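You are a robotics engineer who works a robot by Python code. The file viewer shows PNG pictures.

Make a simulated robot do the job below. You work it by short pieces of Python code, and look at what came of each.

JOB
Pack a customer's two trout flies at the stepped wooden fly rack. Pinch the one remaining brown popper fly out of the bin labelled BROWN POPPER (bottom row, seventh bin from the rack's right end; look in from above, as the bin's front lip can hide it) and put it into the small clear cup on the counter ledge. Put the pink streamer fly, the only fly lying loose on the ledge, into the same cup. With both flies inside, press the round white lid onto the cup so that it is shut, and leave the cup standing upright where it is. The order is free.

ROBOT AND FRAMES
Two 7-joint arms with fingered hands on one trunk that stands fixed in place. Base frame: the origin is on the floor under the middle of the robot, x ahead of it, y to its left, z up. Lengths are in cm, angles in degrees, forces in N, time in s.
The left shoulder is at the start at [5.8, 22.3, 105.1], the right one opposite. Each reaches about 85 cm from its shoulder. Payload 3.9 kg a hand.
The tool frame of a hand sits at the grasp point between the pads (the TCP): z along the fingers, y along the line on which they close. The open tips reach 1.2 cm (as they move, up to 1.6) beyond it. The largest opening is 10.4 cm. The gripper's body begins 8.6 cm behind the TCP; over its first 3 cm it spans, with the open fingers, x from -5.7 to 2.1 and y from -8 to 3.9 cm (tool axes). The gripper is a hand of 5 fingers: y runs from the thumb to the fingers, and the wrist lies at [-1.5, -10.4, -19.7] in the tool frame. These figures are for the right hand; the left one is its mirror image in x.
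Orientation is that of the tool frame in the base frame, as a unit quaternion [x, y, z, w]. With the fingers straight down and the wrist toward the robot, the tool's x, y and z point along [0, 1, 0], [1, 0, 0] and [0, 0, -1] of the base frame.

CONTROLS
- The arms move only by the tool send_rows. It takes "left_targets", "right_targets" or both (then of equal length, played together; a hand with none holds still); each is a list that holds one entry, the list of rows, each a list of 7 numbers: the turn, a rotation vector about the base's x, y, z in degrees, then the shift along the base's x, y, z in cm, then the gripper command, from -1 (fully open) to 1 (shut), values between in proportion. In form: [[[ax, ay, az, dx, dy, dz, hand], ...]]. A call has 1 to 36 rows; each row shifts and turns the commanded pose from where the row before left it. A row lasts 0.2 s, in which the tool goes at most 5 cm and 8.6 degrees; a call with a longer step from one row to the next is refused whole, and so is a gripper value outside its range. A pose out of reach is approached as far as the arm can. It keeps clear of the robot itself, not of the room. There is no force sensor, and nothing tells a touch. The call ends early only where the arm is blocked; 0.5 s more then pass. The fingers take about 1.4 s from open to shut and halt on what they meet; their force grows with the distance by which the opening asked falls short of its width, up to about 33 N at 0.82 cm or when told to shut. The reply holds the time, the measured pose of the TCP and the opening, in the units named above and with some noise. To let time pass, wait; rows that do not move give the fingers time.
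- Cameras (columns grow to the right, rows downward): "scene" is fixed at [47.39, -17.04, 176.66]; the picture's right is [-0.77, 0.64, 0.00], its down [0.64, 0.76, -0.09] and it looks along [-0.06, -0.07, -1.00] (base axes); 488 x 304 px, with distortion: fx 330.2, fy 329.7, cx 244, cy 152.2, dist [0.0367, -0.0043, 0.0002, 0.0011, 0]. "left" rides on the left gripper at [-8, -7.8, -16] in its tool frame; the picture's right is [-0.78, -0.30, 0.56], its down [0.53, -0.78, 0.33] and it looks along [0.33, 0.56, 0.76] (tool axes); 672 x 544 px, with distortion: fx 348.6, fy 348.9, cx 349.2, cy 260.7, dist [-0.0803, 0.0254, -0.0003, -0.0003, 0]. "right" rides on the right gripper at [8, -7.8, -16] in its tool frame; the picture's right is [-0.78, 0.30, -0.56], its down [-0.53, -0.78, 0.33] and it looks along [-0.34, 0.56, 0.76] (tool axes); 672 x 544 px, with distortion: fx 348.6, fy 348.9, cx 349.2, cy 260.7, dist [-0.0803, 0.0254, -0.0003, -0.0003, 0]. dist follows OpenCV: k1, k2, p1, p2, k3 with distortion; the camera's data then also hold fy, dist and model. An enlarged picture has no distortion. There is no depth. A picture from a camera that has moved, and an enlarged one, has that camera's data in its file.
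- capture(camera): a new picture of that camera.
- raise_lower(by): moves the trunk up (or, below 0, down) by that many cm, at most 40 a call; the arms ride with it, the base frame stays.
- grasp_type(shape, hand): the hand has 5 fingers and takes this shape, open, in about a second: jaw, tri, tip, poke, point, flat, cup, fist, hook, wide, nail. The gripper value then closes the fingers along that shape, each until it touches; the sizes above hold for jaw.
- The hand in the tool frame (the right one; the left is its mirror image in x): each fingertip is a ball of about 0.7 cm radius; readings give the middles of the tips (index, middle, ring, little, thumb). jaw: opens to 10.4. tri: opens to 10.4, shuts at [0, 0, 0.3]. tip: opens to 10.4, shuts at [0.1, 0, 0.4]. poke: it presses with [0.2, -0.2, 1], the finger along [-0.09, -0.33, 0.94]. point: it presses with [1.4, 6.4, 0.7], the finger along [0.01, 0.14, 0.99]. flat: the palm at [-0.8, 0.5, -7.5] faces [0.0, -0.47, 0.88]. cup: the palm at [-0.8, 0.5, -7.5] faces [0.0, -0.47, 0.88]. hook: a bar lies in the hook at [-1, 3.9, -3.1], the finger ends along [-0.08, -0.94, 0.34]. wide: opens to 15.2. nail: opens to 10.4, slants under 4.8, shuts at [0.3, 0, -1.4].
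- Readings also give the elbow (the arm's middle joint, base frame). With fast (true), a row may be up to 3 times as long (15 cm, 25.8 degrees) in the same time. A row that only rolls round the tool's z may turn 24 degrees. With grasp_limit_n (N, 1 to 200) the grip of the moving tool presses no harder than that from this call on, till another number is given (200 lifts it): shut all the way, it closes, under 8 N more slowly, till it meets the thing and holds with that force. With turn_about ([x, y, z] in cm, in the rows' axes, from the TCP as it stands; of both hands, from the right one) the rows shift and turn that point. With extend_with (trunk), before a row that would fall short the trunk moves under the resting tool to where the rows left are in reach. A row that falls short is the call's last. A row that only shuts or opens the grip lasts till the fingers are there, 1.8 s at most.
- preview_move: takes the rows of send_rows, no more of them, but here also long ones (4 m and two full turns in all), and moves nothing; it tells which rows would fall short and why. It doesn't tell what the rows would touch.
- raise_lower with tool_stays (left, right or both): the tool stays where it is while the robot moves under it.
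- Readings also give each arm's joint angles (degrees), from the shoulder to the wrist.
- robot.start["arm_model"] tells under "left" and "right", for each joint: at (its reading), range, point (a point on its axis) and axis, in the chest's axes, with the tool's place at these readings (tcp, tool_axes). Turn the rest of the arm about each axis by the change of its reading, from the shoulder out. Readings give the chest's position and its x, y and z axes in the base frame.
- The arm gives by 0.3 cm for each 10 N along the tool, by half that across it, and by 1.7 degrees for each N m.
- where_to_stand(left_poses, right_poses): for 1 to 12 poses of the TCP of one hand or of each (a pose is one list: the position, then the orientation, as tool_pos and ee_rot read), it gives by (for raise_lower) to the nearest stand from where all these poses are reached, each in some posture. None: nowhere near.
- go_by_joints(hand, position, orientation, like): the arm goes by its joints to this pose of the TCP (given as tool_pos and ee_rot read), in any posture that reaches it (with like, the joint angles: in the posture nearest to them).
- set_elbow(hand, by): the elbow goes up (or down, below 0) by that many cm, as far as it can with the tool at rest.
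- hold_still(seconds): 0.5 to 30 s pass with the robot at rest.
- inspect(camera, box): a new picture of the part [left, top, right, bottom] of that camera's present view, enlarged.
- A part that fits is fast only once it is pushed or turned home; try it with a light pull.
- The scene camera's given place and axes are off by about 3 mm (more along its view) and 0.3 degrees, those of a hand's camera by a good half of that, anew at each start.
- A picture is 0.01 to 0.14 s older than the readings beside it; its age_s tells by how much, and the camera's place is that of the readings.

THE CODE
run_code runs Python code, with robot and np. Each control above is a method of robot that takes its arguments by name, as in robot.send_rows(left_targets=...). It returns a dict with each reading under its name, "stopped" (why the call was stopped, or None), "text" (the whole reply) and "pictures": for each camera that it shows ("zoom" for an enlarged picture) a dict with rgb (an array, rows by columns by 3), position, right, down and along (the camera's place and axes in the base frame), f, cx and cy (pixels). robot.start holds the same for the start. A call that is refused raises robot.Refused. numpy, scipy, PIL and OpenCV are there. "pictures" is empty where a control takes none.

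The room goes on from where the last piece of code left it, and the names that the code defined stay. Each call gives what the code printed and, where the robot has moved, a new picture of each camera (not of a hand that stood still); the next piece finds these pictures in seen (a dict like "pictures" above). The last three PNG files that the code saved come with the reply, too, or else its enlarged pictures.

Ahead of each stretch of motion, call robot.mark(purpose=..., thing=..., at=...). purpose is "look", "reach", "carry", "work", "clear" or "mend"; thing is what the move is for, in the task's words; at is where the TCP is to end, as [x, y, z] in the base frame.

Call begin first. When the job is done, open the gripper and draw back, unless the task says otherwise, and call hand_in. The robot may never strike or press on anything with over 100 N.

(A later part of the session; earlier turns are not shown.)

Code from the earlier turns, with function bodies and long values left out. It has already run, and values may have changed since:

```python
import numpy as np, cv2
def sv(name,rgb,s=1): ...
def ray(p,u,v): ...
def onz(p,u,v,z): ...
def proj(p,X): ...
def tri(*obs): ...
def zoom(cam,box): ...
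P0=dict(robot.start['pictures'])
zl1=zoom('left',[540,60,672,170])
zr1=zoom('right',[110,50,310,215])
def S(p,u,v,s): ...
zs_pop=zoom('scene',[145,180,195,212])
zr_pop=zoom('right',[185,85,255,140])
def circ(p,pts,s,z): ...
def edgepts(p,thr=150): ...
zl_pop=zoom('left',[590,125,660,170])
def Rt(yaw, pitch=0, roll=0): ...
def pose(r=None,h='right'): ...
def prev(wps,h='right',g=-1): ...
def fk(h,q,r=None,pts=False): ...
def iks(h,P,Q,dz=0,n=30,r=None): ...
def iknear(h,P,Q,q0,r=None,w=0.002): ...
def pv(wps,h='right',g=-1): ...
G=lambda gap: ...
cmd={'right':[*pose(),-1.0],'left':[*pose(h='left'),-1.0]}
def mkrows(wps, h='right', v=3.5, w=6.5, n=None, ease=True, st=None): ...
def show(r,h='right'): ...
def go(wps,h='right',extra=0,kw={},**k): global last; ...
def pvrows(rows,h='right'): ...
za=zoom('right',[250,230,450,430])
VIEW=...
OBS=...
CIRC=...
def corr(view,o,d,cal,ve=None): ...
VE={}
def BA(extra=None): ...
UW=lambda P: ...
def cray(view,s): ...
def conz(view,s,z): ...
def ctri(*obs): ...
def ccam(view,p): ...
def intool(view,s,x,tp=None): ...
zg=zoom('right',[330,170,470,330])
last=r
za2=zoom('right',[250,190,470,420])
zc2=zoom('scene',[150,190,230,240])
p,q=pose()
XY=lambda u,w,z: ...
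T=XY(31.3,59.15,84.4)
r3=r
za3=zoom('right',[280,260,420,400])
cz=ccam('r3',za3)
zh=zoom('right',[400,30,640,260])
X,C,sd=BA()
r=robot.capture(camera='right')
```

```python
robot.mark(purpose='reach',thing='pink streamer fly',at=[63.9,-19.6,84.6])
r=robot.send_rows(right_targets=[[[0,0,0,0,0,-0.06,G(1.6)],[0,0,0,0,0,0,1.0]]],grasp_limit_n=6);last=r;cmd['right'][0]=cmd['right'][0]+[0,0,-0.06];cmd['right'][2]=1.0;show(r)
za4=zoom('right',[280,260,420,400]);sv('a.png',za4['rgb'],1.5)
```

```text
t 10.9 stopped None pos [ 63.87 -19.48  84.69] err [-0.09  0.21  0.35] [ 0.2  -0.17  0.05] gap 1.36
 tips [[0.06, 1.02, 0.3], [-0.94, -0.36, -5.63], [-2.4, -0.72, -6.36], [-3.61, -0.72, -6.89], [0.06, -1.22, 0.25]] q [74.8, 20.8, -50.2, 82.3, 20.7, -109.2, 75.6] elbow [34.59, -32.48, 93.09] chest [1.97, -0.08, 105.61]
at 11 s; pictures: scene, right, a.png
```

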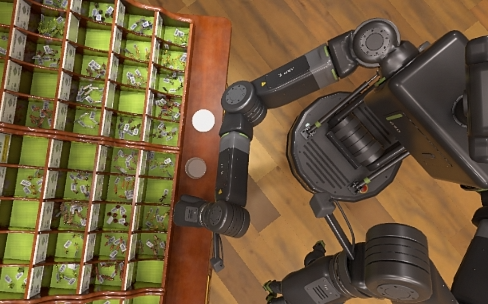

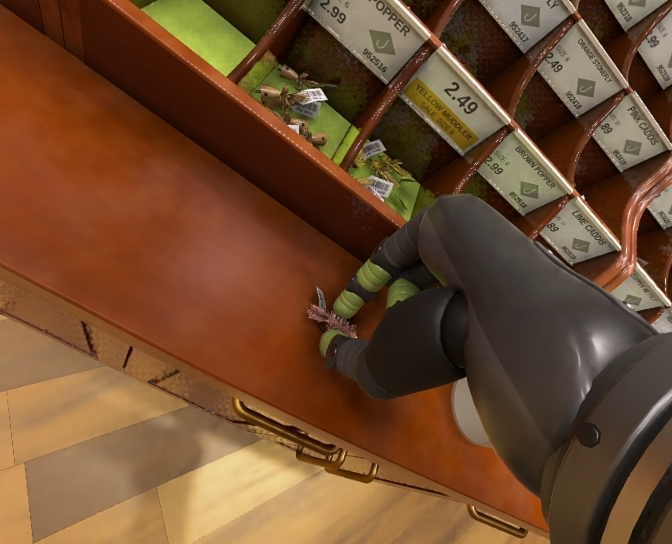

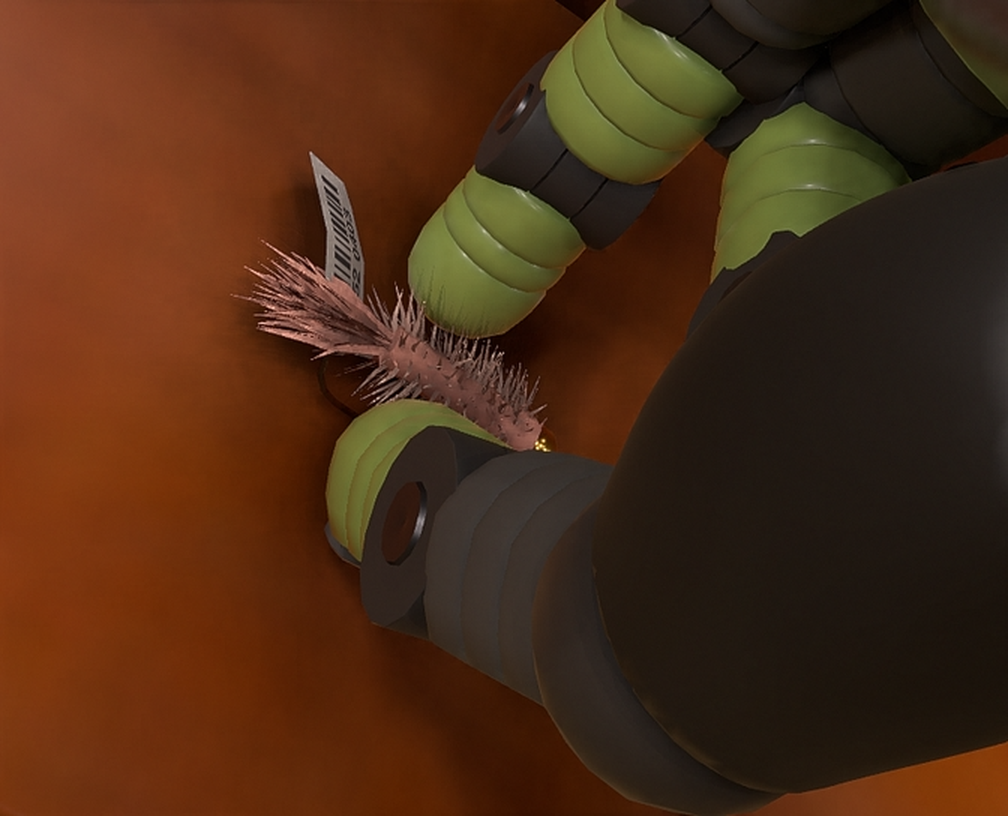

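```python
robot.mark(purpose='carry',thing='pink streamer fly',at=[63.9,-19.6,87.3])
dz=[0.12,0.1,0.1,0.3,0.6,0.8,0.8]
r=robot.send_rows(right_targets=[[[0,0,0,0,0,d,1.0] for d in dz]]);last=r;cmd['right'][0]=cmd['right'][0]+[0,0,sum(dz)];show(r)
r5=r;VIEW['r5']=('right',pose(r5))
za5=zoom('right',[280,260,420,400]);sv('a.png',za5['rgb'],1.5)
```

```text
t 12.8 stopped None pos [ 63.88 -19.61  87.36] err [-0.08  0.08  0.2 ] [ 0.15 -0.06  0.05] gap 1.42
 tips [[0.06, 1.02, 0.3], [-0.85, -0.22, -5.83], [-2.5, -0.35, -6.54], [-3.73, -0.49, -7.11], [0.06, -1.22, 0.25]] q [77.4, 20.4, -49.1, 82.3, 21.4, -111.9, 74.1] elbow [35.32, -32.39, 94.29] chest [2.2, -0.09, 105.57]
at 13 s; pictures: scene, right, a.png
```

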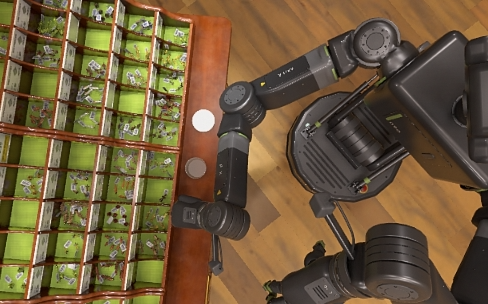

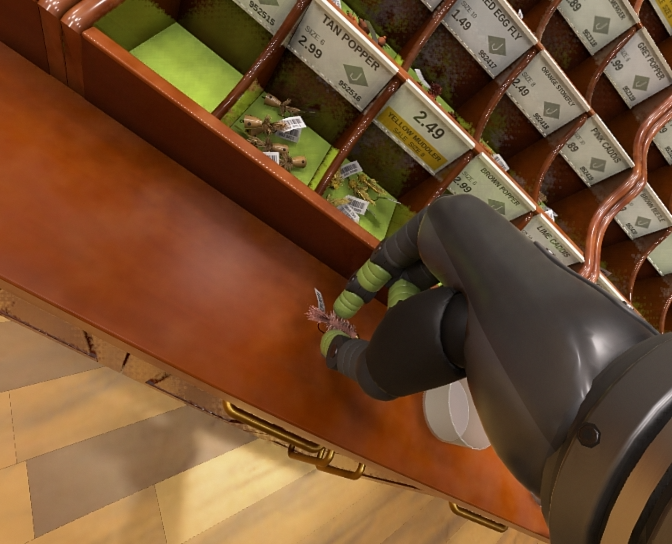

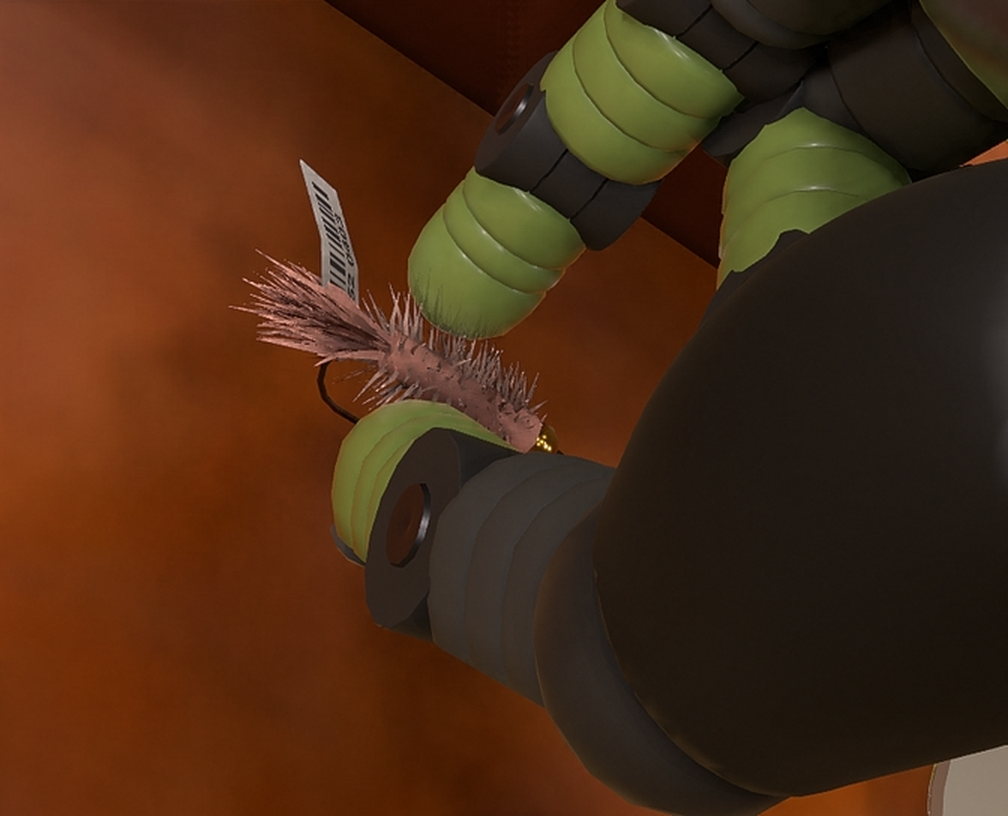

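```python
cup=C['rim'][:2].copy();print(C)
Q=Rt(-44);T=np.r_[cup,88.0]-Q.apply([0.5,0,0])
robot.mark(purpose='carry',thing='pink streamer fly',at=list(map(float,T)))
r=go([([61.5,-22.4,88.9],Q,None),(T+[1.0,1.0,0.8],Q,None),(T,Q,None)],v=2.2)
r6=r;VIEW['r6']=('right',pose(r6))
za6=zoom('right',[260,240,440,420]);sv('a.png',za6['rgb'],1.5)
zb6=zoom('right',[150,20,400,260]);sv('b.png',zb6['rgb'],1.5)
```

```text
{'rim': array([ 55.41, -29.  ,  86.14,   2.86]), 'lid': array([ 45.39, -38.26,  84.16,   3.17])}
t 15.0 stopped None pos [ 54.97 -29.28  88.11] err [-0.09  0.08  0.11] [-0.04  0.11  0.16] gap 1.43
 tips [[0.06, 1.02, 0.3], [-0.85, -0.22, -5.83], [-2.5, -0.35, -6.54], [-3.73, -0.49, -7.11], [0.03, -1.16, 0.19]] q [78.2, 46.6, -55.9, 107.8, 40.8, -112.4, 83.6] elbow [28.4, -44.83, 97.43] chest [2.11, -0.07, 105.74]
at 15 s; pictures: scene, right, a.png, b.png
```

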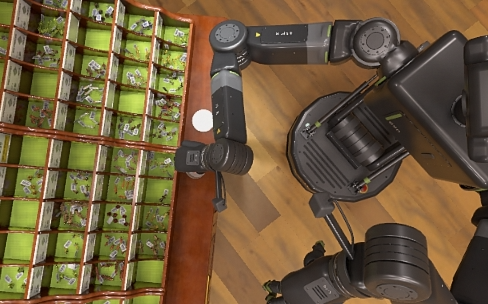

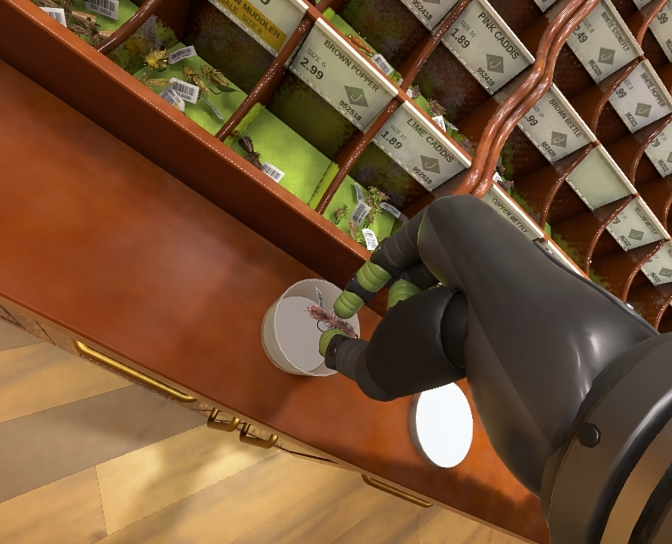

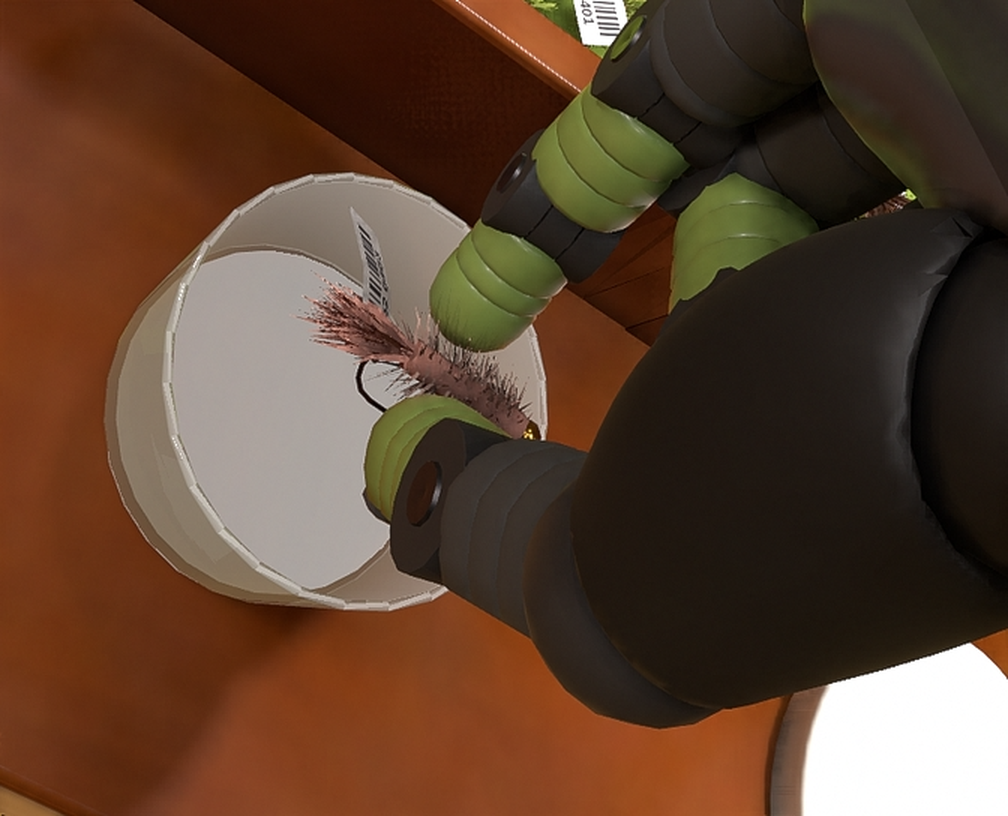

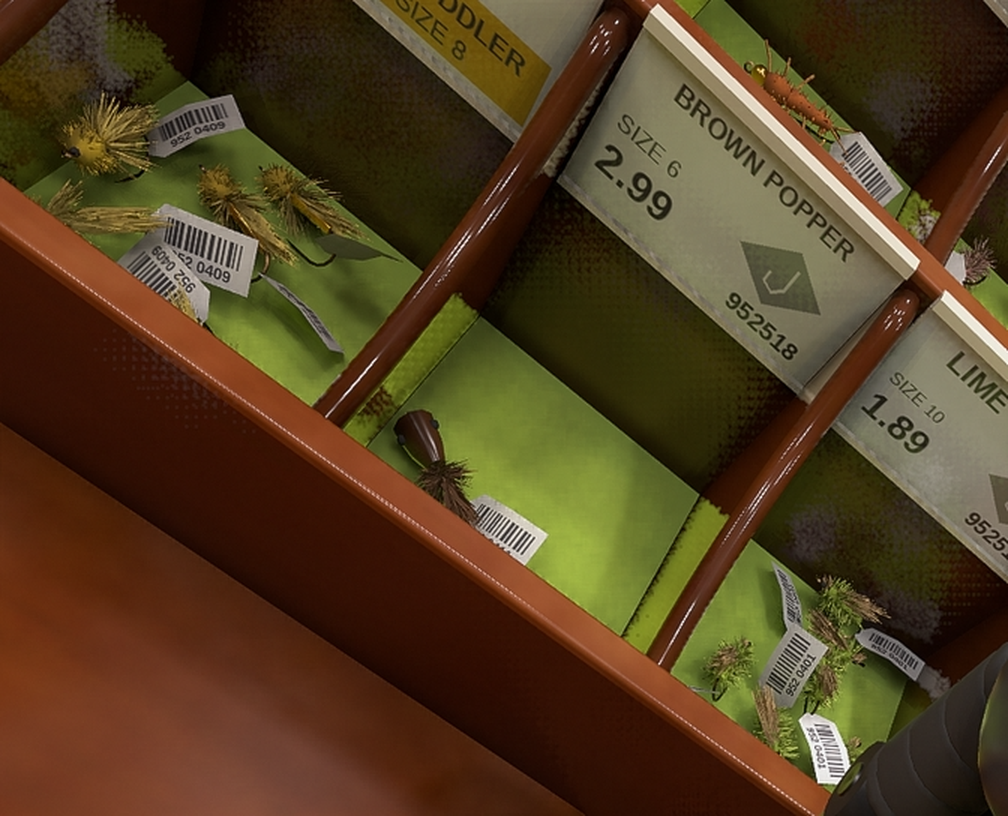

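```python
rim6=[(469,228),(438,203),(397,184),(354,175),(313,178),(273,190),(238,212),(207,244),(185,286),(170,332),(168,383),(174,436),(191,485),(219,529),(257,567),(300,592),(345,606),(390,607),(432,596),(545,400),(540,360)]
CIRC['rim'].append(('r6',za6,rim6,1.5))
OBS['ptagA'].append(('r6',S(zb6,548,534,1.5)))
OBS['binBL'].append(('r6',S(zb6,479,316,1.5)))
OBS['brTL'].append(('r6',S(zb6,658,5,1.5)));OBS['brTR'].append(('r6',S(zb6,920,259,1.5)))
OBS['brTL'].append(('r3',S(zh,476,364,1.5)));OBS['brTR'].append(('r3',S(zh,668,573,1.5)))
OBS['yelTL'].append(('r3',S(zh,214,76,1.5)));OBS['yelTR'].append(('r3',S(zh,451,333,1.5)))
zp6=zoom('right',[215,120,305,195]);zl6=zoom('right',[385,370,505,480])
sv('a.png',zp6['rgb'],1.5);sv('b.png',zl6['rgb'],1.5)
X,C,sd=BA()
for k in X: print(k,X[k],sd[2][k],'uw',UW(X[k]))
print(C,sd[3]);print(VE)
```

```text
cost 27.499414999333762 333 {'scene': array([ 0.55,  0.  , -0.05, -0.14,  0.05,  0.2 ]), 'left': array([-0.  , -0.1 , -0.11,  0.04,  0.03, -0.01]), 'right': array([ 0.04, -0.08,  0.11,  0.15,  0.1 , -0.08])}
bead [ 63.17 -20.65  83.78] [0.09 0.1  0.16] uw [30.06 59.27 83.78]
tagA [ 66.67 -19.18  83.88] [0.09 0.1  0.16] uw [33.58 60.7  83.88]
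tagB [ 66.36 -19.85  83.23] [0.09 0.1  0.16] uw [32.89 60.96 83.23]
ptagA [ 65.36 -29.84  86.3 ] [0.09 0.09 0.16] uw [25.11 67.31 86.3 ]
ptagB [ 64.73 -29.16  85.81] [0.09 0.09 0.17] uw [25.15 66.39 85.81]
peye1 [ 68.32 -28.56  85.54] [0.09 0.09 0.17] uw [28.12 68.51 85.54]
peye2 [ 68.17 -27.96  85.13] [0.09 0.09 0.17] uw [28.44 67.97 85.13]
pneck [ 67.45 -28.47  85.38] [0.09 0.09 0.17] uw [27.56 67.82 85.38]
binBL [ 71.9  -30.98  84.71] [0.09 0.09 0.17] uw [28.93 72.74 84.71]
tanTL [ 81.77 -21.08  92.83] [0.1  0.09 0.16] uw [42.92 72.73 92.83]
tanTR [ 77.39 -25.52  92.82] [0.09 0.09 0.16] uw [36.68 72.76 92.82]
yelTL [ 76.8  -26.1   92.83] [0.09 0.09 0.15] uw [35.85 72.76 92.83]
yelTR [ 72.39 -30.52  92.85] [0.08 0.09 0.16] uw [29.61 72.77 92.85]
brTL [ 71.81 -31.04  92.82] [0.08 0.09 0.15] uw [28.83 72.72 92.82]
brTR [ 67.43 -35.49  92.83] [0.08 0.08 0.16] uw [22.59 72.77 92.83]
{'rim': array([ 55.37, -29.03,  86.05,   2.86]), 'lid': array([ 45.34, -38.31,  84.08,   3.17])} {'rim': array([0.09, 0.09, 0.16, 0.01]), 'lid': array([0.1 , 0.09, 0.18, 0.01])}
{'l0': array([-0.  , -0.  ,  0.  ,  0.  ,  0.01,  0.  ]), 'r0': array([-0.  , -0.  , -0.02, -0.03,  0.08,  0.03]), 'r1': array([ 0.02, -0.02,  0.01, -0.06, -0.04,  0.01]), 'r2': array([ 0.02,  0.01, -0.  ,  0.03, -0.04,  0.03]), 'r3': array([-0.03, -0.01, -0.03,  0.04,  0.04, -0.06]), 'r5': array([-0.,  0., -0., -0.,  0.,  0.]), 'r6': array([-0.01,  0.02,  0.03, -0.01, -0.02, -0.  ])}
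at 15 s; pictures: a.png, b.png
```

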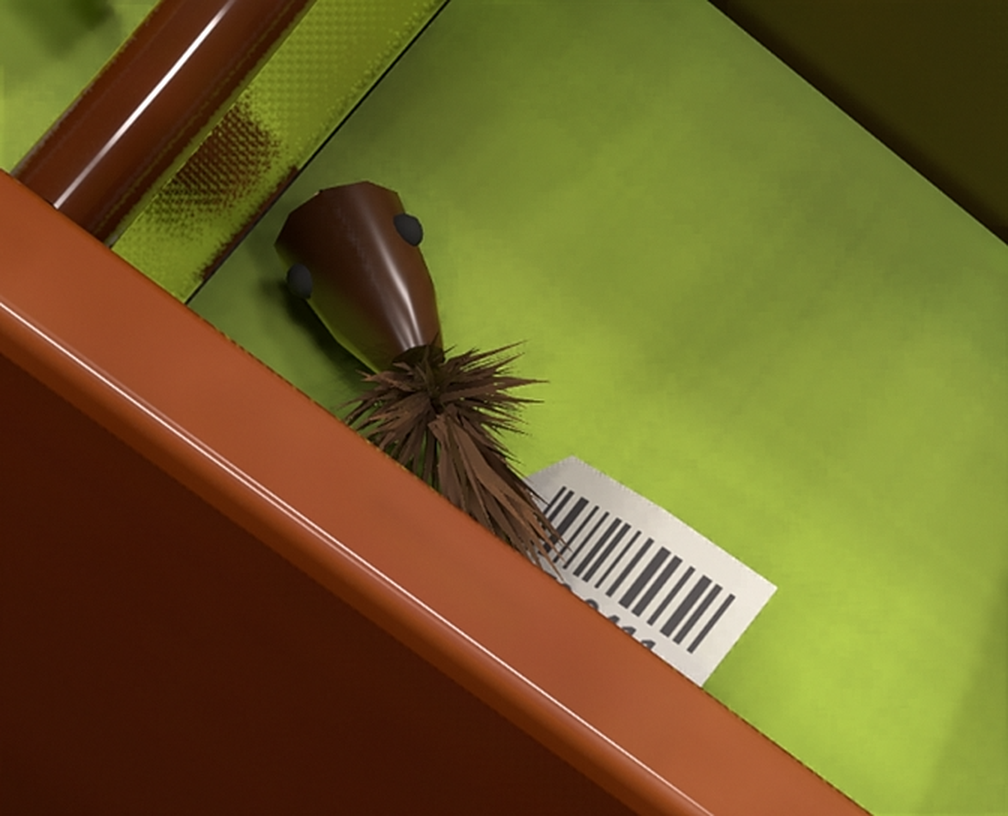

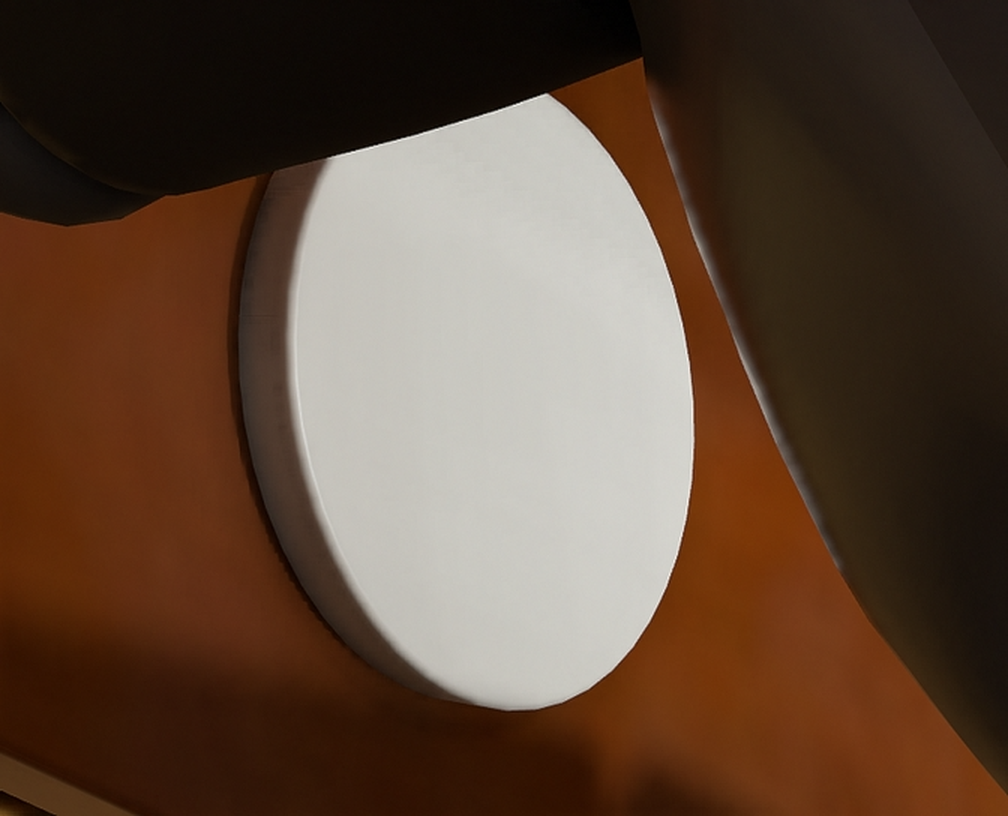

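```python
T=cmd['right'][0].copy();T[2]=86.65
robot.mark(purpose='carry',thing='pink streamer fly',at=list(map(float,T)))
r=go([(T,Q,None)],n=3)
robot.mark(purpose='clear',thing='pink streamer fly',at=list(map(float,T)))
r=robot.send_rows(right_targets=[[[0,0,0,0,0,0,G(1.8)],[0,0,0,0,0,0,G(1.8)]]]);last=r;cmd['right'][2]=G(1.8);show(r)
r7=r;VIEW['r7']=('right',pose(r7))
za7=zoom('right',[260,240,440,420]);sv('a.png',za7['rgb'],1.5)
```

```text
t 15.9 stopped None pos [ 55.01 -29.25  86.8 ] err [-0.05  0.11  0.15] [-0.04  0.11  0.16] gap 1.43
 tips [[0.06, 1.02, 0.3], [-0.85, -0.22, -5.83], [-2.5, -0.35, -6.54], [-3.73, -0.49, -7.11], [0.03, -1.16, 0.19]] q [79.3, 47.8, -60.0, 107.7, 41.8, -109.6, 85.8] elbow [28.0, -45.39, 97.67] chest [2.12, -0.07, 105.75]
t 16.6 stopped None pos [ 55.   -29.25  86.78] err [-0.06  0.11  0.13] [-0.04  0.11  0.16] gap 1.61
 tips [[0.08, 1.23, 0.28], [-0.86, -0.24, -5.81], [-2.5, -0.35, -6.54], [-3.73, -0.49, -7.11], [0.01, -1.41, 0.25]] q [79.3, 47.8, -59.9, 107.7, 41.8, -109.6, 85.8] elbow [27.96, -45.47, 97.76] chest [2.1, -0.07, 105.76]
at 17 s; pictures: scene, right, a.png
```

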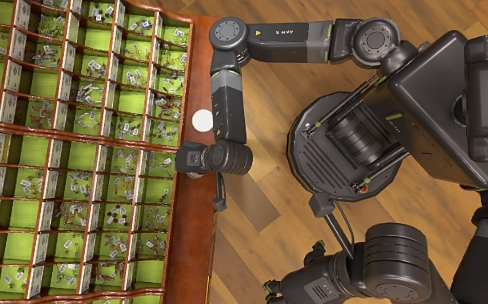

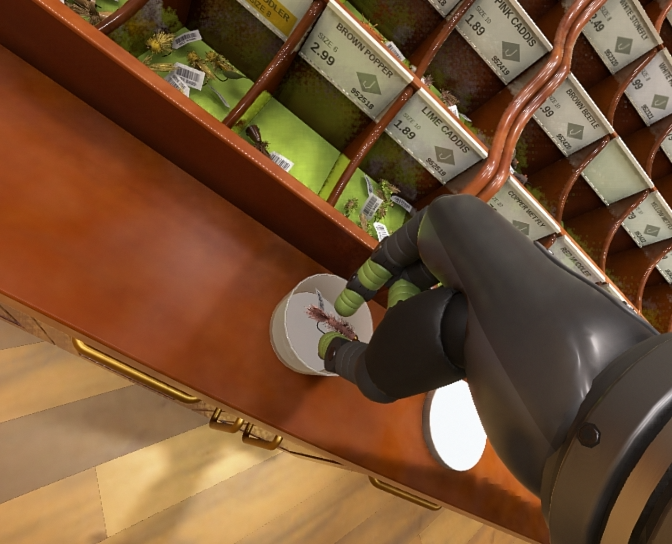

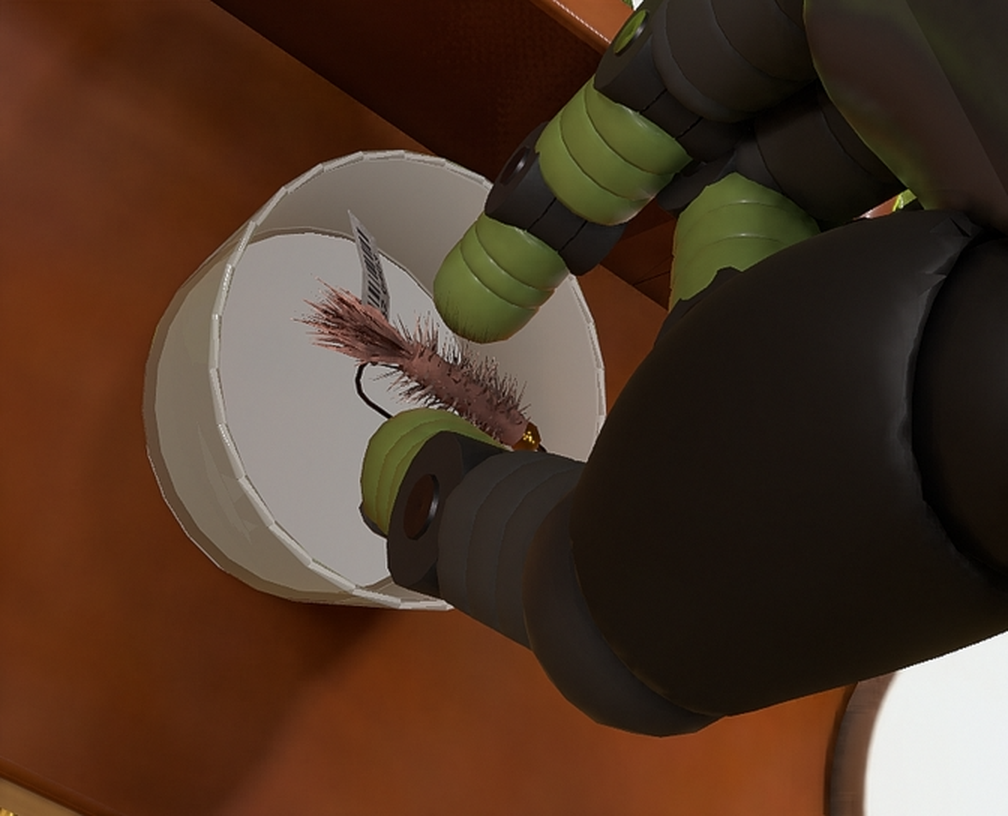

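```python
r=robot.send_rows(right_targets=[[[0,0,0,0,0,0.1,G(2.2)],[0,0,0,0,0,0,G(2.2)],[0,0,0,0,0,0,G(2.2)]]]);last=r;cmd['right'][2]=G(2.2);cmd['right'][0]=cmd['right'][0]+[0,0,.1];show(r)
r7=r;VIEW['r7']=('right',pose(r7))
za7=zoom('right',[260,240,440,420]);sv('a.png',za7['rgb'],1.5)
```

```text
t 17.6 stopped None pos [ 55.01 -29.3   87.01] err [-0.05  0.06  0.26] [-0.04  0.11  0.16] gap 1.91
 tips [[0.01, 1.66, 0.3], [-0.75, -0.41, -5.03], [-2.57, -0.61, -5.81], [-3.72, -0.71, -6.36], [-0.02, -1.85, 0.3]] q [79.4, 47.8, -59.9, 107.6, 41.9, -109.6, 85.8] elbow [27.77, -45.62, 97.73] chest [2.09, -0.06, 105.76]
at 18 s; pictures: scene, right, a.png
```

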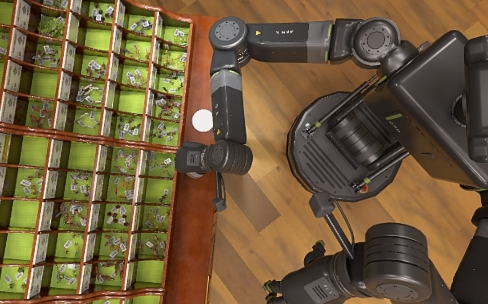

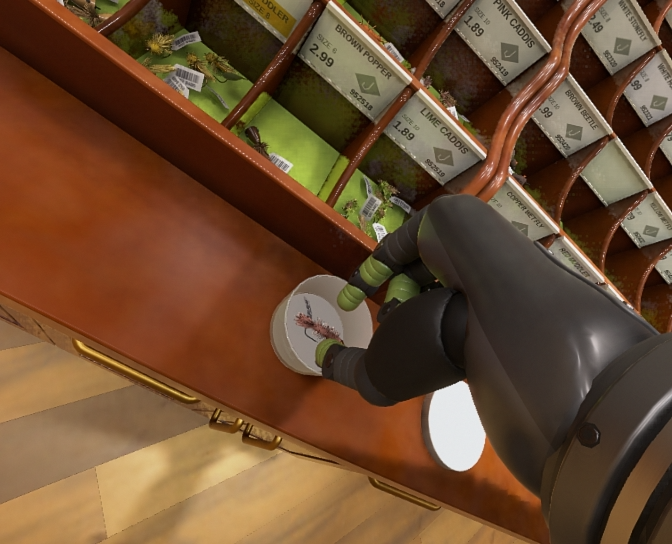

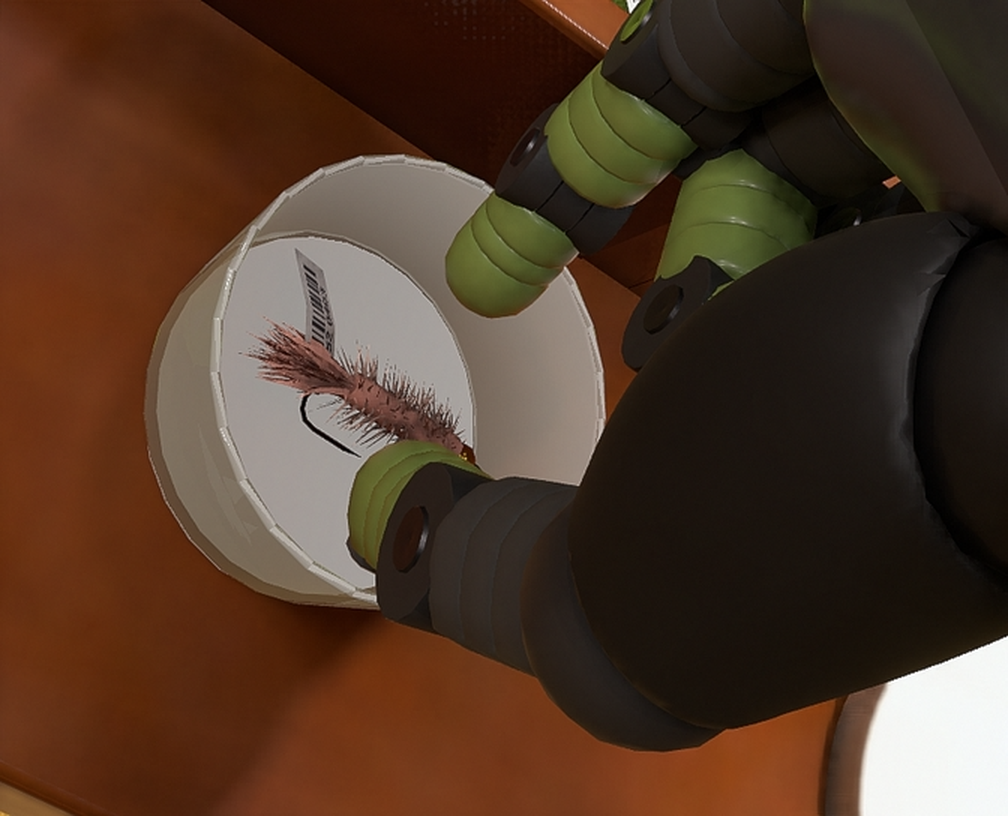

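```python
OBS['peye1'].append(('r6',S(zp6,408,230,1.5)));OBS['peye2'].append(('r6',S(zp6,299,281,1.5)))
OBS['ptagA'][-1]=('r6',S(zp6,778,587,1.5))
lid6=[(547,94),(600,150),(640,215),(672,295),(691,380),(693,460),(682,540),(655,615),(615,672),(565,703),(515,711),(470,702),(420,672),(370,612),(328,535),(300,450),(290,360),(295,275),(312,205)]
CIRC['lid'].append(('r6',zl6,lid6,1.5))
X,C,sd=BA();print(C)
for k in ['peye1','peye2','pneck','binBL']: print(k,UW(X[k]))
def onu(view,s,u):
    o,d=cray(view,s);n=np.array([1,1,0])/2**.5;return UW(o+d*(u-o@n)/(d@n))
print('left divider top (r0)');print(np.array([onu('r0',S(zr1,a,b,1.5),29.23) for a,b in [(440,186),(500,190),(560,187),(620,176),(680,155),(730,127),(770,104)]]))
print('right divider (r0)');print(np.array([onu('r0',S(zr1,a,b,1.5),22.25) for a,b in [(520,433),(580,432),(640,426),(700,412),(760,388),(810,365),(860,342)]]))
print('label bottom left',UW(ctri(('r6',S(zb6,558,180,1.5)),('r0',S(zr1,738,203,1.5)),('l0',S(zl1,552,291,1.5)))[0]))
print('label top front',UW(ctri(('r6',S(zb6,641,27,1.5)),('r0',S(zr1,787,96,1.5)),('l0',S(zl1,560,140,1.5)))[0]))
print('left wall',[UW(conz(*a,84.72)) for a in [('r6',S(zp6,190,302,1.5)),('r6',S(zp6,448,2,1.5)),('r0',S(zr_pop,220,287,1.5)),('s',S(zs_pop,495,450,2)),('s',S(zs_pop,10,403,2)),('l0',S(zl_pop,190,516,1.5))]])
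print('right wall',[UW(conz(*a,84.72)) for a in [('r6',S(zb6,700,496,1.5)),('r6',S(zb6,622,637,1.5))]])
for z in (87.6,87.75,87.9):print('lip inner',z,[UW(conz(*a,z))[1].round(2) for a in [('s',S(zs_pop,520,250,2)),('r0',S(zr_pop,220,290,1.5)),('l0',S(zl_pop,500,507,1.5)),('r6',S(zp6,400,465,1.5))]])
print('tail tip',UW(ctri(('s',S(zs_pop,425,274,2)),('l0',S(zl_pop,525,470,1.5)),('r0',S(zr_pop,378,470,1.5)))[0]))
print('collar',UW(ctri(('s',S(zs_pop,364,327,2)),('l0',S(zl_pop,408,424,1.5)),('r0',S(zr_pop,427,402,1.5)),('r6',S(zp6,437,405,1.5)))[0]))
print('head front',UW(ctri(('s',S(zs_pop,294,403,2)),('l0',S(zl_pop,272,356,1.5)),('r6',S(zp6,338,222,1.5)))[0]))
for x in (0.8,1.0,1.2):
    print(x,'thumbIP',intool('r1',S(za,406,632,1.5),x+.2),intool('r3',S(za3,387,584,1.5),x),intool('r5',S(za5,408,525,1.5),x),intool('r7',S(za7,412,538,1.5),x),intool('r0',(P0['right'],309,415),x))
    print(x,'idxDIP',intool('r3',S(za3,534,75,1.5),x),intool('r5',S(za5,514,107,1.5),x),'PIP',intool('r6',S(za6,627,40,1.5),x+.2),intool('r7',S(za7,640,17,1.5),x+.2))
```

```text
cost 30.475584352235582 364 {'scene': array([ 0.5 , -0.01, -0.11, -0.13,  0.02,  0.23]), 'left': array([ 0.01, -0.11, -0.12,  0.04,  0.02, -0.03]), 'right': array([ 0.06, -0.1 ,  0.11,  0.13,  0.08, -0.07])}
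{'rim': array([ 55.37, -29.02,  86.04,   2.87]), 'lid': array([ 45.36, -38.31,  83.99,   3.17])}
peye1 [28.12 68.5  85.54]
peye2 [28.45 67.97 85.13]
pneck [27.57 67.82 85.38]
binBL [28.94 72.73 84.72]
left divider top (r0)
[[29.23 65.19 87.65]
 [29.23 66.6  87.81]
 [29.23 68.   88.21]
 [29.23 69.36 88.89]
 [29.23 70.64 89.91]
 [29.23 71.59 91.08]
 [29.23 72.33 92.03]]
right divider (r0)
[[22.25 65.27 87.62]
 [22.25 66.67 87.8 ]
 [22.25 68.07 88.18]
 [22.25 69.4  88.89]
 [22.25 70.61 89.99]
 [22.25 71.56 91.01]
 [22.25 72.51 92.02]]
label bottom left [28.81 72.41 89.04]
label top front [28.86 72.39 92.59]
left wall [array([28.9 , 67.64, 84.72]), array([28.91, 71.11, 84.72]), array([28.94, 66.38, 84.72]), array([28.95, 65.71, 84.72]), array([28.91, 72.7 , 84.72]), array([28.9 , 67.03, 84.72])]
right wall [array([22.56, 72.73, 84.72]), array([22.54, 67.64, 84.72])]
lip inner 87.6 [np.float64(65.05), np.float64(65.13), np.float64(65.18), np.float64(65.2)]
lip inner 87.75 [np.float64(65.02), np.float64(65.07), np.float64(65.08), np.float64(65.07)]
lip inner 87.9 [np.float64(64.99), np.float64(65.01), np.float64(64.98), np.float64(64.95)]
tail tip [26.41 66.84 85.62]
collar [27.34 67.61 85.38]
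head front [28.51 68.55 85.13]
0.8 thumbIP [ 1.   -4.12 -2.18] [ 0.8  -2.65 -1.13] [ 0.8  -2.19 -1.35] [ 0.8  -2.66 -1.18] [ 0.8  -5.23 -1.5 ]
0.8 idxDIP [ 0.8   2.89 -0.46] [ 0.8   2.41 -0.51] PIP [ 1.    3.45 -2.72] [ 1.    3.75 -2.76]
1.0 thumbIP [ 1.2  -4.22 -2.57] [ 1.   -2.79 -1.54] [ 1.   -2.35 -1.75] [ 1.   -2.8  -1.58] [ 1.  -5.3 -1.9]
1.0 idxDIP [ 1.    2.6  -0.88] [ 1.    2.13 -0.94] PIP [ 1.2   3.13 -3.09] [ 1.2   3.43 -3.13]
1.2 thumbIP [ 1.4  -4.33 -2.96] [ 1.2  -2.94 -1.94] [ 1.2  -2.5  -2.15] [ 1.2  -2.94 -1.98] [ 1.2  -5.37 -2.31]
1.2 idxDIP [ 1.2  2.3 -1.3] [ 1.2   1.85 -1.36] PIP [ 1.4   2.81 -3.46] [ 1.4  3.1 -3.5]
at 18 s; pictures: none, as the robot has not moved
```

```python
FL=84.72
def handcaps(d):
    k=(d-1.12)/0.63
    t0=[0,-d-.08,.28];t1=[.15,-2.38-.44*k,-1.75+.1*k];t2=[.3,-3.5-.15*k,-4.8];t3=[.3,-2.8,-8]
    i0=[0,d-.08,.3];i1=[.15,d+1.0,-.7];i2=[.4,3.3+.3*k,-2.95];i3=[.8,3.0,-7.3]
    return {'tt':(t0,t0,.78,.78),'td':(t0,t1,.78,.88),'tp':(t1,t2,.88,1.15),'tb':(t2,t3,1.3,1.7),
      'it':(i0,i0,.7,.7),'id':(i0,i1,.7,.72),'im':(i1,i2,.72,.82),'ip':(i2,i3,.82,1.1),
      'mm':([-.95,.6,-2.8],[-1.1,3.2,-3.0],.78,.85),'mp':([-1.1,3.2,-3],[-1.2,3.0,-7.5],.85,1.1),
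      'rm':([-2.6,.4,-3.5],[-2.8,2.8,-3.6],.75,.85),'rp':([-2.8,2.8,-3.6],[-3,2.6,-7.7],.85,1.1),
      'lm':([-3.8,0,-4.6],[-4.3,1.9,-4.8],.7,.8),'lp':([-4.3,1.9,-4.8],[-4.8,1.8,-8.3],.8,1.0),'pe':([-4.6,1.5,-8.3],[-4,-2.5,-11.5],1.2,1.5)}
def sample(d):
    P=[];Rr=[];N=[]
    for k,(a,b,r0,r1) in handcaps(d).items():
        n=1 if a is b else 9
        for t in np.linspace(0,1,n): P.append(np.array(a)*(1-t)+np.array(b)*t);Rr.append(r0*(1-t)+r1*t);N.append(k)
    return np.array(P),np.array(Rr),np.array(N)
def sdbox(P,lo,hi):
    q=np.maximum(np.array(lo)-P,P-np.array(hi));return np.linalg.norm(np.maximum(q,0),axis=1)+np.minimum(q.max(1),0)
dw=[64.2,65.2,66.6,68,69.4,70.6,71.6,72.4,73];dzp=np.array([87.65,87.65,87.8,88.2,88.9,89.95,91.05,92.0,92.4])+0.15
def sddiv(P,u0,u1):
    top=np.interp(P[:,1],dw,dzp);sl=(np.interp(P[:,1]+.3,dw,dzp)-np.interp(P[:,1]-.3,dw,dzp))/.6
    a=np.maximum(u0-P[:,0],P[:,0]-u1);b=(P[:,2]-top)/np.sqrt(1+sl**2);c=64.2-P[:,1]
    q=np.c_[a,b,c];return np.linalg.norm(np.maximum(q,0),axis=1)+np.minimum(q.max(1),0)
def env(P):
    return {'lip':sdbox(P,[0,64.2,80],[60,65.07,87.75]),'L':sddiv(P,28.92,29.55),'R':sddiv(P,21.95,22.55),
            'back':sdbox(P,[0,72.73,80],[60,73.6,92.8]),'label':sdbox(P,[0,72.38,89.0],[60,73,92.85])}
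MUW=np.array([[1,1,0],[1,-1,0],[0,0,2**.5]])/2**.5
def clear(T,Q,d,det=False):
    P,Rr,N=SM.setdefault(d,sample(d));W=(T+Q.apply(P))@MUW.T;E=env(W)
    if det: return {k:(round(float((v-Rr).min()),2),str(N[(v-Rr).argmin()])) for k,v in E.items()}
    return min((v-Rr).min() for v in E.values())
SM={}
Fc=np.array([27.42,67.76,85.22]);Fa=np.array([2.1,1.71,-.3]);Fa/=np.linalg.norm(Fa)
def grasp(yaw,pitch,roll,s,off,d=1.45,zgap=0.05):
    Q=Rt(yaw,pitch,roll);g=MUW.T@(Fc+s*Fa)
    yh=Q.apply([0,1,0]);yh[2]=0;yh/=np.linalg.norm(yh)
    T=g-Q.apply([0,-.08,.3])+off*yh
    lo=min((T+Q.apply([0,-d-.08,.28]))[2]-.78,(T+Q.apply([0,d-.08,.3]))[2]-.7)
    T[2]+=FL+zgap-lo
    return T,Q
print(Rt(-45,10,0).apply([0,0,-1])@MUW.T,Rt(-45,0,10).apply([0,0,-1])@MUW.T)
for yaw in (-55,-65,-75,-85):
  for pitch in (0,6,12,18):
    best=[]
    for s in (0,-0.4):
      b=max((clear(*grasp(yaw,pitch,roll,s,0.1),1.45),roll) for roll in range(-25,26,5))
      best.append((s,round(b[0],2),b[1]))
    print(yaw,pitch,best,clear(*grasp(yaw,pitch,best[0][2],0,0.1),1.45,True))
```

```text
[0.   0.17 0.98] [-0.17 -0.    0.98]
-55 0 [(0, np.float64(-0.62), -10), (-0.4, np.float64(-0.78), -5)] {'lip': (-0.62, 'tp'), 'L': (-0.5, 'ip'), 'R': (1.45, 'rm'), 'back': (0.37, 'ip'), 'label': (0.02, 'ip')}
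-55 6 [(0, np.float64(-0.38), 10), (-0.4, np.float64(-0.53), -10)] {'lip': (-0.38, 'td'), 'L': (0.43, 'td'), 'R': (-0.37, 'rp'), 'back': (0.07, 'ip'), 'label': (-0.29, 'ip')}
-55 12 [(0, np.float64(-1.01), 10), (-0.4, np.float64(-0.82), 10)] {'lip': (-0.03, 'td'), 'L': (0.48, 'td'), 'R': (-0.67, 'rp'), 'back': (-0.66, 'ip'), 'label': (-1.01, 'ip')}
-55 18 [(0, np.float64(-1.33), 15), (-0.4, np.float64(-1.15), 20)] {'lip': (0.25, 'td'), 'L': (0.5, 'tt'), 'R': (-1.28, 'rp'), 'back': (-1.2, 'ip'), 'label': (-1.33, 'ip')}
-65 0 [(0, np.float64(-0.53), 0), (-0.4, np.float64(-0.65), -10)] {'lip': (-0.53, 'tp'), 'L': (-0.44, 'tp'), 'R': (0.38, 'rm'), 'back': (0.6, 'im'), 'label': (0.25, 'ip')}
-65 6 [(0, np.float64(-0.26), 5), (-0.4, np.float64(-0.44), -5)] {'lip': (-0.26, 'td'), 'L': (-0.11, 'td'), 'R': (-0.17, 'rp'), 'back': (0.11, 'ip'), 'label': (-0.25, 'ip')}
-65 12 [(0, np.float64(-0.77), 10), (-0.4, np.float64(-0.69), 5)] {'lip': (0.03, 'td'), 'L': (0.16, 'td'), 'R': (-0.77, 'rp'), 'back': (-0.36, 'ip'), 'label': (-0.71, 'ip')}
-65 18 [(0, np.float64(-1.14), 20), (-0.4, np.float64(-1.07), 15)] {'lip': (0.22, 'td'), 'L': (0.29, 'tt'), 'R': (-1.14, 'rp'), 'back': (-0.5, 'ip'), 'label': (-0.85, 'ip')}
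-75 0 [(0, np.float64(-0.52), 10), (-0.4, np.float64(-0.56), 0)] {'lip': (-0.52, 'tp'), 'L': (-0.47, 'tp'), 'R': (-0.4, 'rm'), 'back': (1.09, 'im'), 'label': (0.75, 'im')}
-75 6 [(0, np.float64(-0.46), 5), (-0.4, np.float64(-0.31), 0)] {'lip': (-0.1, 'td'), 'L': (-0.46, 'td'), 'R': (-0.36, 'rm'), 'back': (0.37, 'ip'), 'label': (0.02, 'ip')}
-75 12 [(0, np.float64(-0.62), 5), (-0.4, np.float64(-0.69), 0)] {'lip': (0.21, 'td'), 'L': (-0.28, 'td'), 'R': (-0.62, 'rp'), 'back': (-0.27, 'ip'), 'label': (-0.62, 'ip')}
-75 18 [(0, np.float64(-1.07), 20), (-0.4, np.float64(-0.98), 5)] {'lip': (0.27, 'td'), 'L': (0.09, 'tt'), 'R': (-1.07, 'rm'), 'back': (0.19, 'ip'), 'label': (-0.16, 'ip')}
-85 0 [(0, np.float64(-0.7), 15), (-0.4, np.float64(-0.55), 10)] {'lip': (-0.45, 'tp'), 'L': (-0.7, 'tp'), 'R': (-0.52, 'rm'), 'back': (1.66, 'im'), 'label': (1.32, 'im')}
-85 6 [(0, np.float64(-0.65), 10), (-0.4, np.float64(-0.47), 5)] {'lip': (-0.0, 'td'), 'L': (-0.65, 'td'), 'R': (-0.59, 'rm'), 'back': (1.18, 'ip'), 'label': (0.83, 'ip')}
-85 12 [(0, np.float64(-0.67), 0), (-0.4, np.float64(-0.53), 0)] {'lip': (0.49, 'td'), 'L': (-0.67, 'td'), 'R': (-0.46, 'rm'), 'back': (-0.24, 'ip'), 'label': (-0.59, 'ip')}
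-85 18 [(0, np.float64(-0.93), 5), (-0.4, np.float64(-0.86), 0)] {'lip': (0.64, 'td'), 'L': (-0.35, 'td'), 'R': (-0.93, 'rm'), 'back': (-0.35, 'ip'), 'label': (-0.7, 'ip')}
at 18 s; pictures: none, as the robot has not moved
```

```python
from scipy.optimize import differential_evolution as DE
for d,zg in ((1.33,0.05),(1.33,0.25),(1.2,0.1)):
    o=DE(lambda x:-clear(*grasp(x[0],x[1],x[2],x[3],x[4],d,zg),d),[(-90,-45),(-5,14),(-20,25),(-.6,.7),(-.1,.15)],seed=0,maxiter=40,popsize=10,tol=1e-3)
    print(d,zg,o.x,-o.fun,clear(*grasp(*o.x,d,zg),d,True))
def free(x,d):
    Q=Rt(x[0],x[1],x[2]);T=XY(x[3],x[4],86)
    lo=min((T+Q.apply([0,-d-.08,.28]))[2]-.78,(T+Q.apply([0,d-.08,.3]))[2]-.7);T[2]+=FL+.05-lo;return T,Q
for yaw in (-45,-55,-65,-75,-85,-30):
    o=DE(lambda x:-clear(*free([yaw,*x],1.5),1.5),[(-5,8),(-20,20),(24,28.5),(66,71)],seed=0,maxiter=40,popsize=10,tol=1e-3)
    print(yaw,o.x,round(-o.fun,2),clear(*free([yaw,*o.x],1.5),1.5,True))
```

```text
1.33 0.05 [-59.86   2.82  10.7    0.53   0.15] -0.13414470746145624 {'lip': (-0.13, 'tp'), 'L': (-0.13, 'td'), 'R': (-0.11, 'rp'), 'back': (0.22, 'im'), 'label': (-0.13, 'ip')}
1.33 0.25 [-59.8    2.64  10.4    0.45   0.15] -0.0838464891843862 {'lip': (-0.08, 'td'), 'L': (-0.08, 'td'), 'R': (-0.06, 'rp'), 'back': (0.26, 'im'), 'label': (-0.08, 'ip')}
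1.2 0.1 [-58.9    2.32  10.58   0.52   0.14] -0.08193631432140791 {'lip': (-0.08, 'tp'), 'L': (-0.07, 'td'), 'R': (-0.06, 'lm'), 'back': (0.27, 'ip'), 'label': (-0.08, 'ip')}
-45 [-4.05  4.8  27.59 68.59] -0.29 {'lip': (-0.29, 'tp'), 'L': (0.22, 'ip'), 'R': (-0.13, 'lm'), 'back': (0.06, 'im'), 'label': (-0.29, 'im')}
-55 [-3.32  8.01 27.17 68.57] -0.26 {'lip': (-0.26, 'tp'), 'L': (0.46, 'tp'), 'R': (-0.11, 'rp'), 'back': (0.09, 'im'), 'label': (-0.26, 'im')}
-65 [-2.28  6.23 27.21 68.52] -0.15 {'lip': (-0.15, 'tp'), 'L': (-0.12, 'tp'), 'R': (-0.14, 'rp'), 'back': (0.2, 'im'), 'label': (-0.15, 'im')}
-75 [-4.97 -4.94 26.1  68.43] 0.02 {'lip': (0.02, 'tp'), 'L': (0.02, 'tp'), 'R': (0.02, 'rm'), 'back': (0.37, 'im'), 'label': (0.02, 'im')}
-85 [ 2.63 -7.49 26.02 67.66] -0.06 {'lip': (-0.05, 'tp'), 'L': (-0.06, 'tp'), 'R': (-0.06, 'mm'), 'back': (0.31, 'ip'), 'label': (-0.04, 'ip')}
-30 [-3.37 -6.36 26.35 68.67] -0.24 {'lip': (-0.24, 'tp'), 'L': (-0.24, 'ip'), 'R': (-0.1, 'lm'), 'back': (0.11, 'mm'), 'label': (-0.24, 'mm')}
at 18 s; pictures: none, as the robot has not moved
```

```python
def overlay(view,z,d,s=1.5,tp=None):
    im=cv2.resize(np.ascontiguousarray(z['rgb']),None,fx=s,fy=s,interpolation=cv2.INTER_CUBIC)
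    cz=ccam(view,z);p,q=tp or VIEW[view][1]
    for k,(a,b,r0,r1) in handcaps(d).items():
        if k in('tb','pe','lp','lm'):continue
        for c,r_ in((a,r0),(b,r1)):
            W=p+q.apply(c);uv=(proj(cz,W)[0]+.5)*s-.5;dep=(W-cz['position'])@cz['along']
            cv2.circle(im,tuple(int(round(x)) for x in uv),int(r_*cz['f']*s/dep),(255,0,255) if k[0]=='t' else (0,255,255) if k[0]=='i' else (255,255,0),1,cv2.LINE_AA)
    return im
zi=zoom('right',[290,185,490,420])
sv('a.png',overlay('r7',zi,1.75))
zs7=zoom('scene',[150,130,240,190]);sv('b.png',overlay('s',zs7,1.75,2,VIEW['r7'][1]))
r=robot.capture(camera='left');sv('c.png',r['pictures']['left']['rgb'])
```

```text
at 18 s; pictures: a.png, b.png, c.png
```

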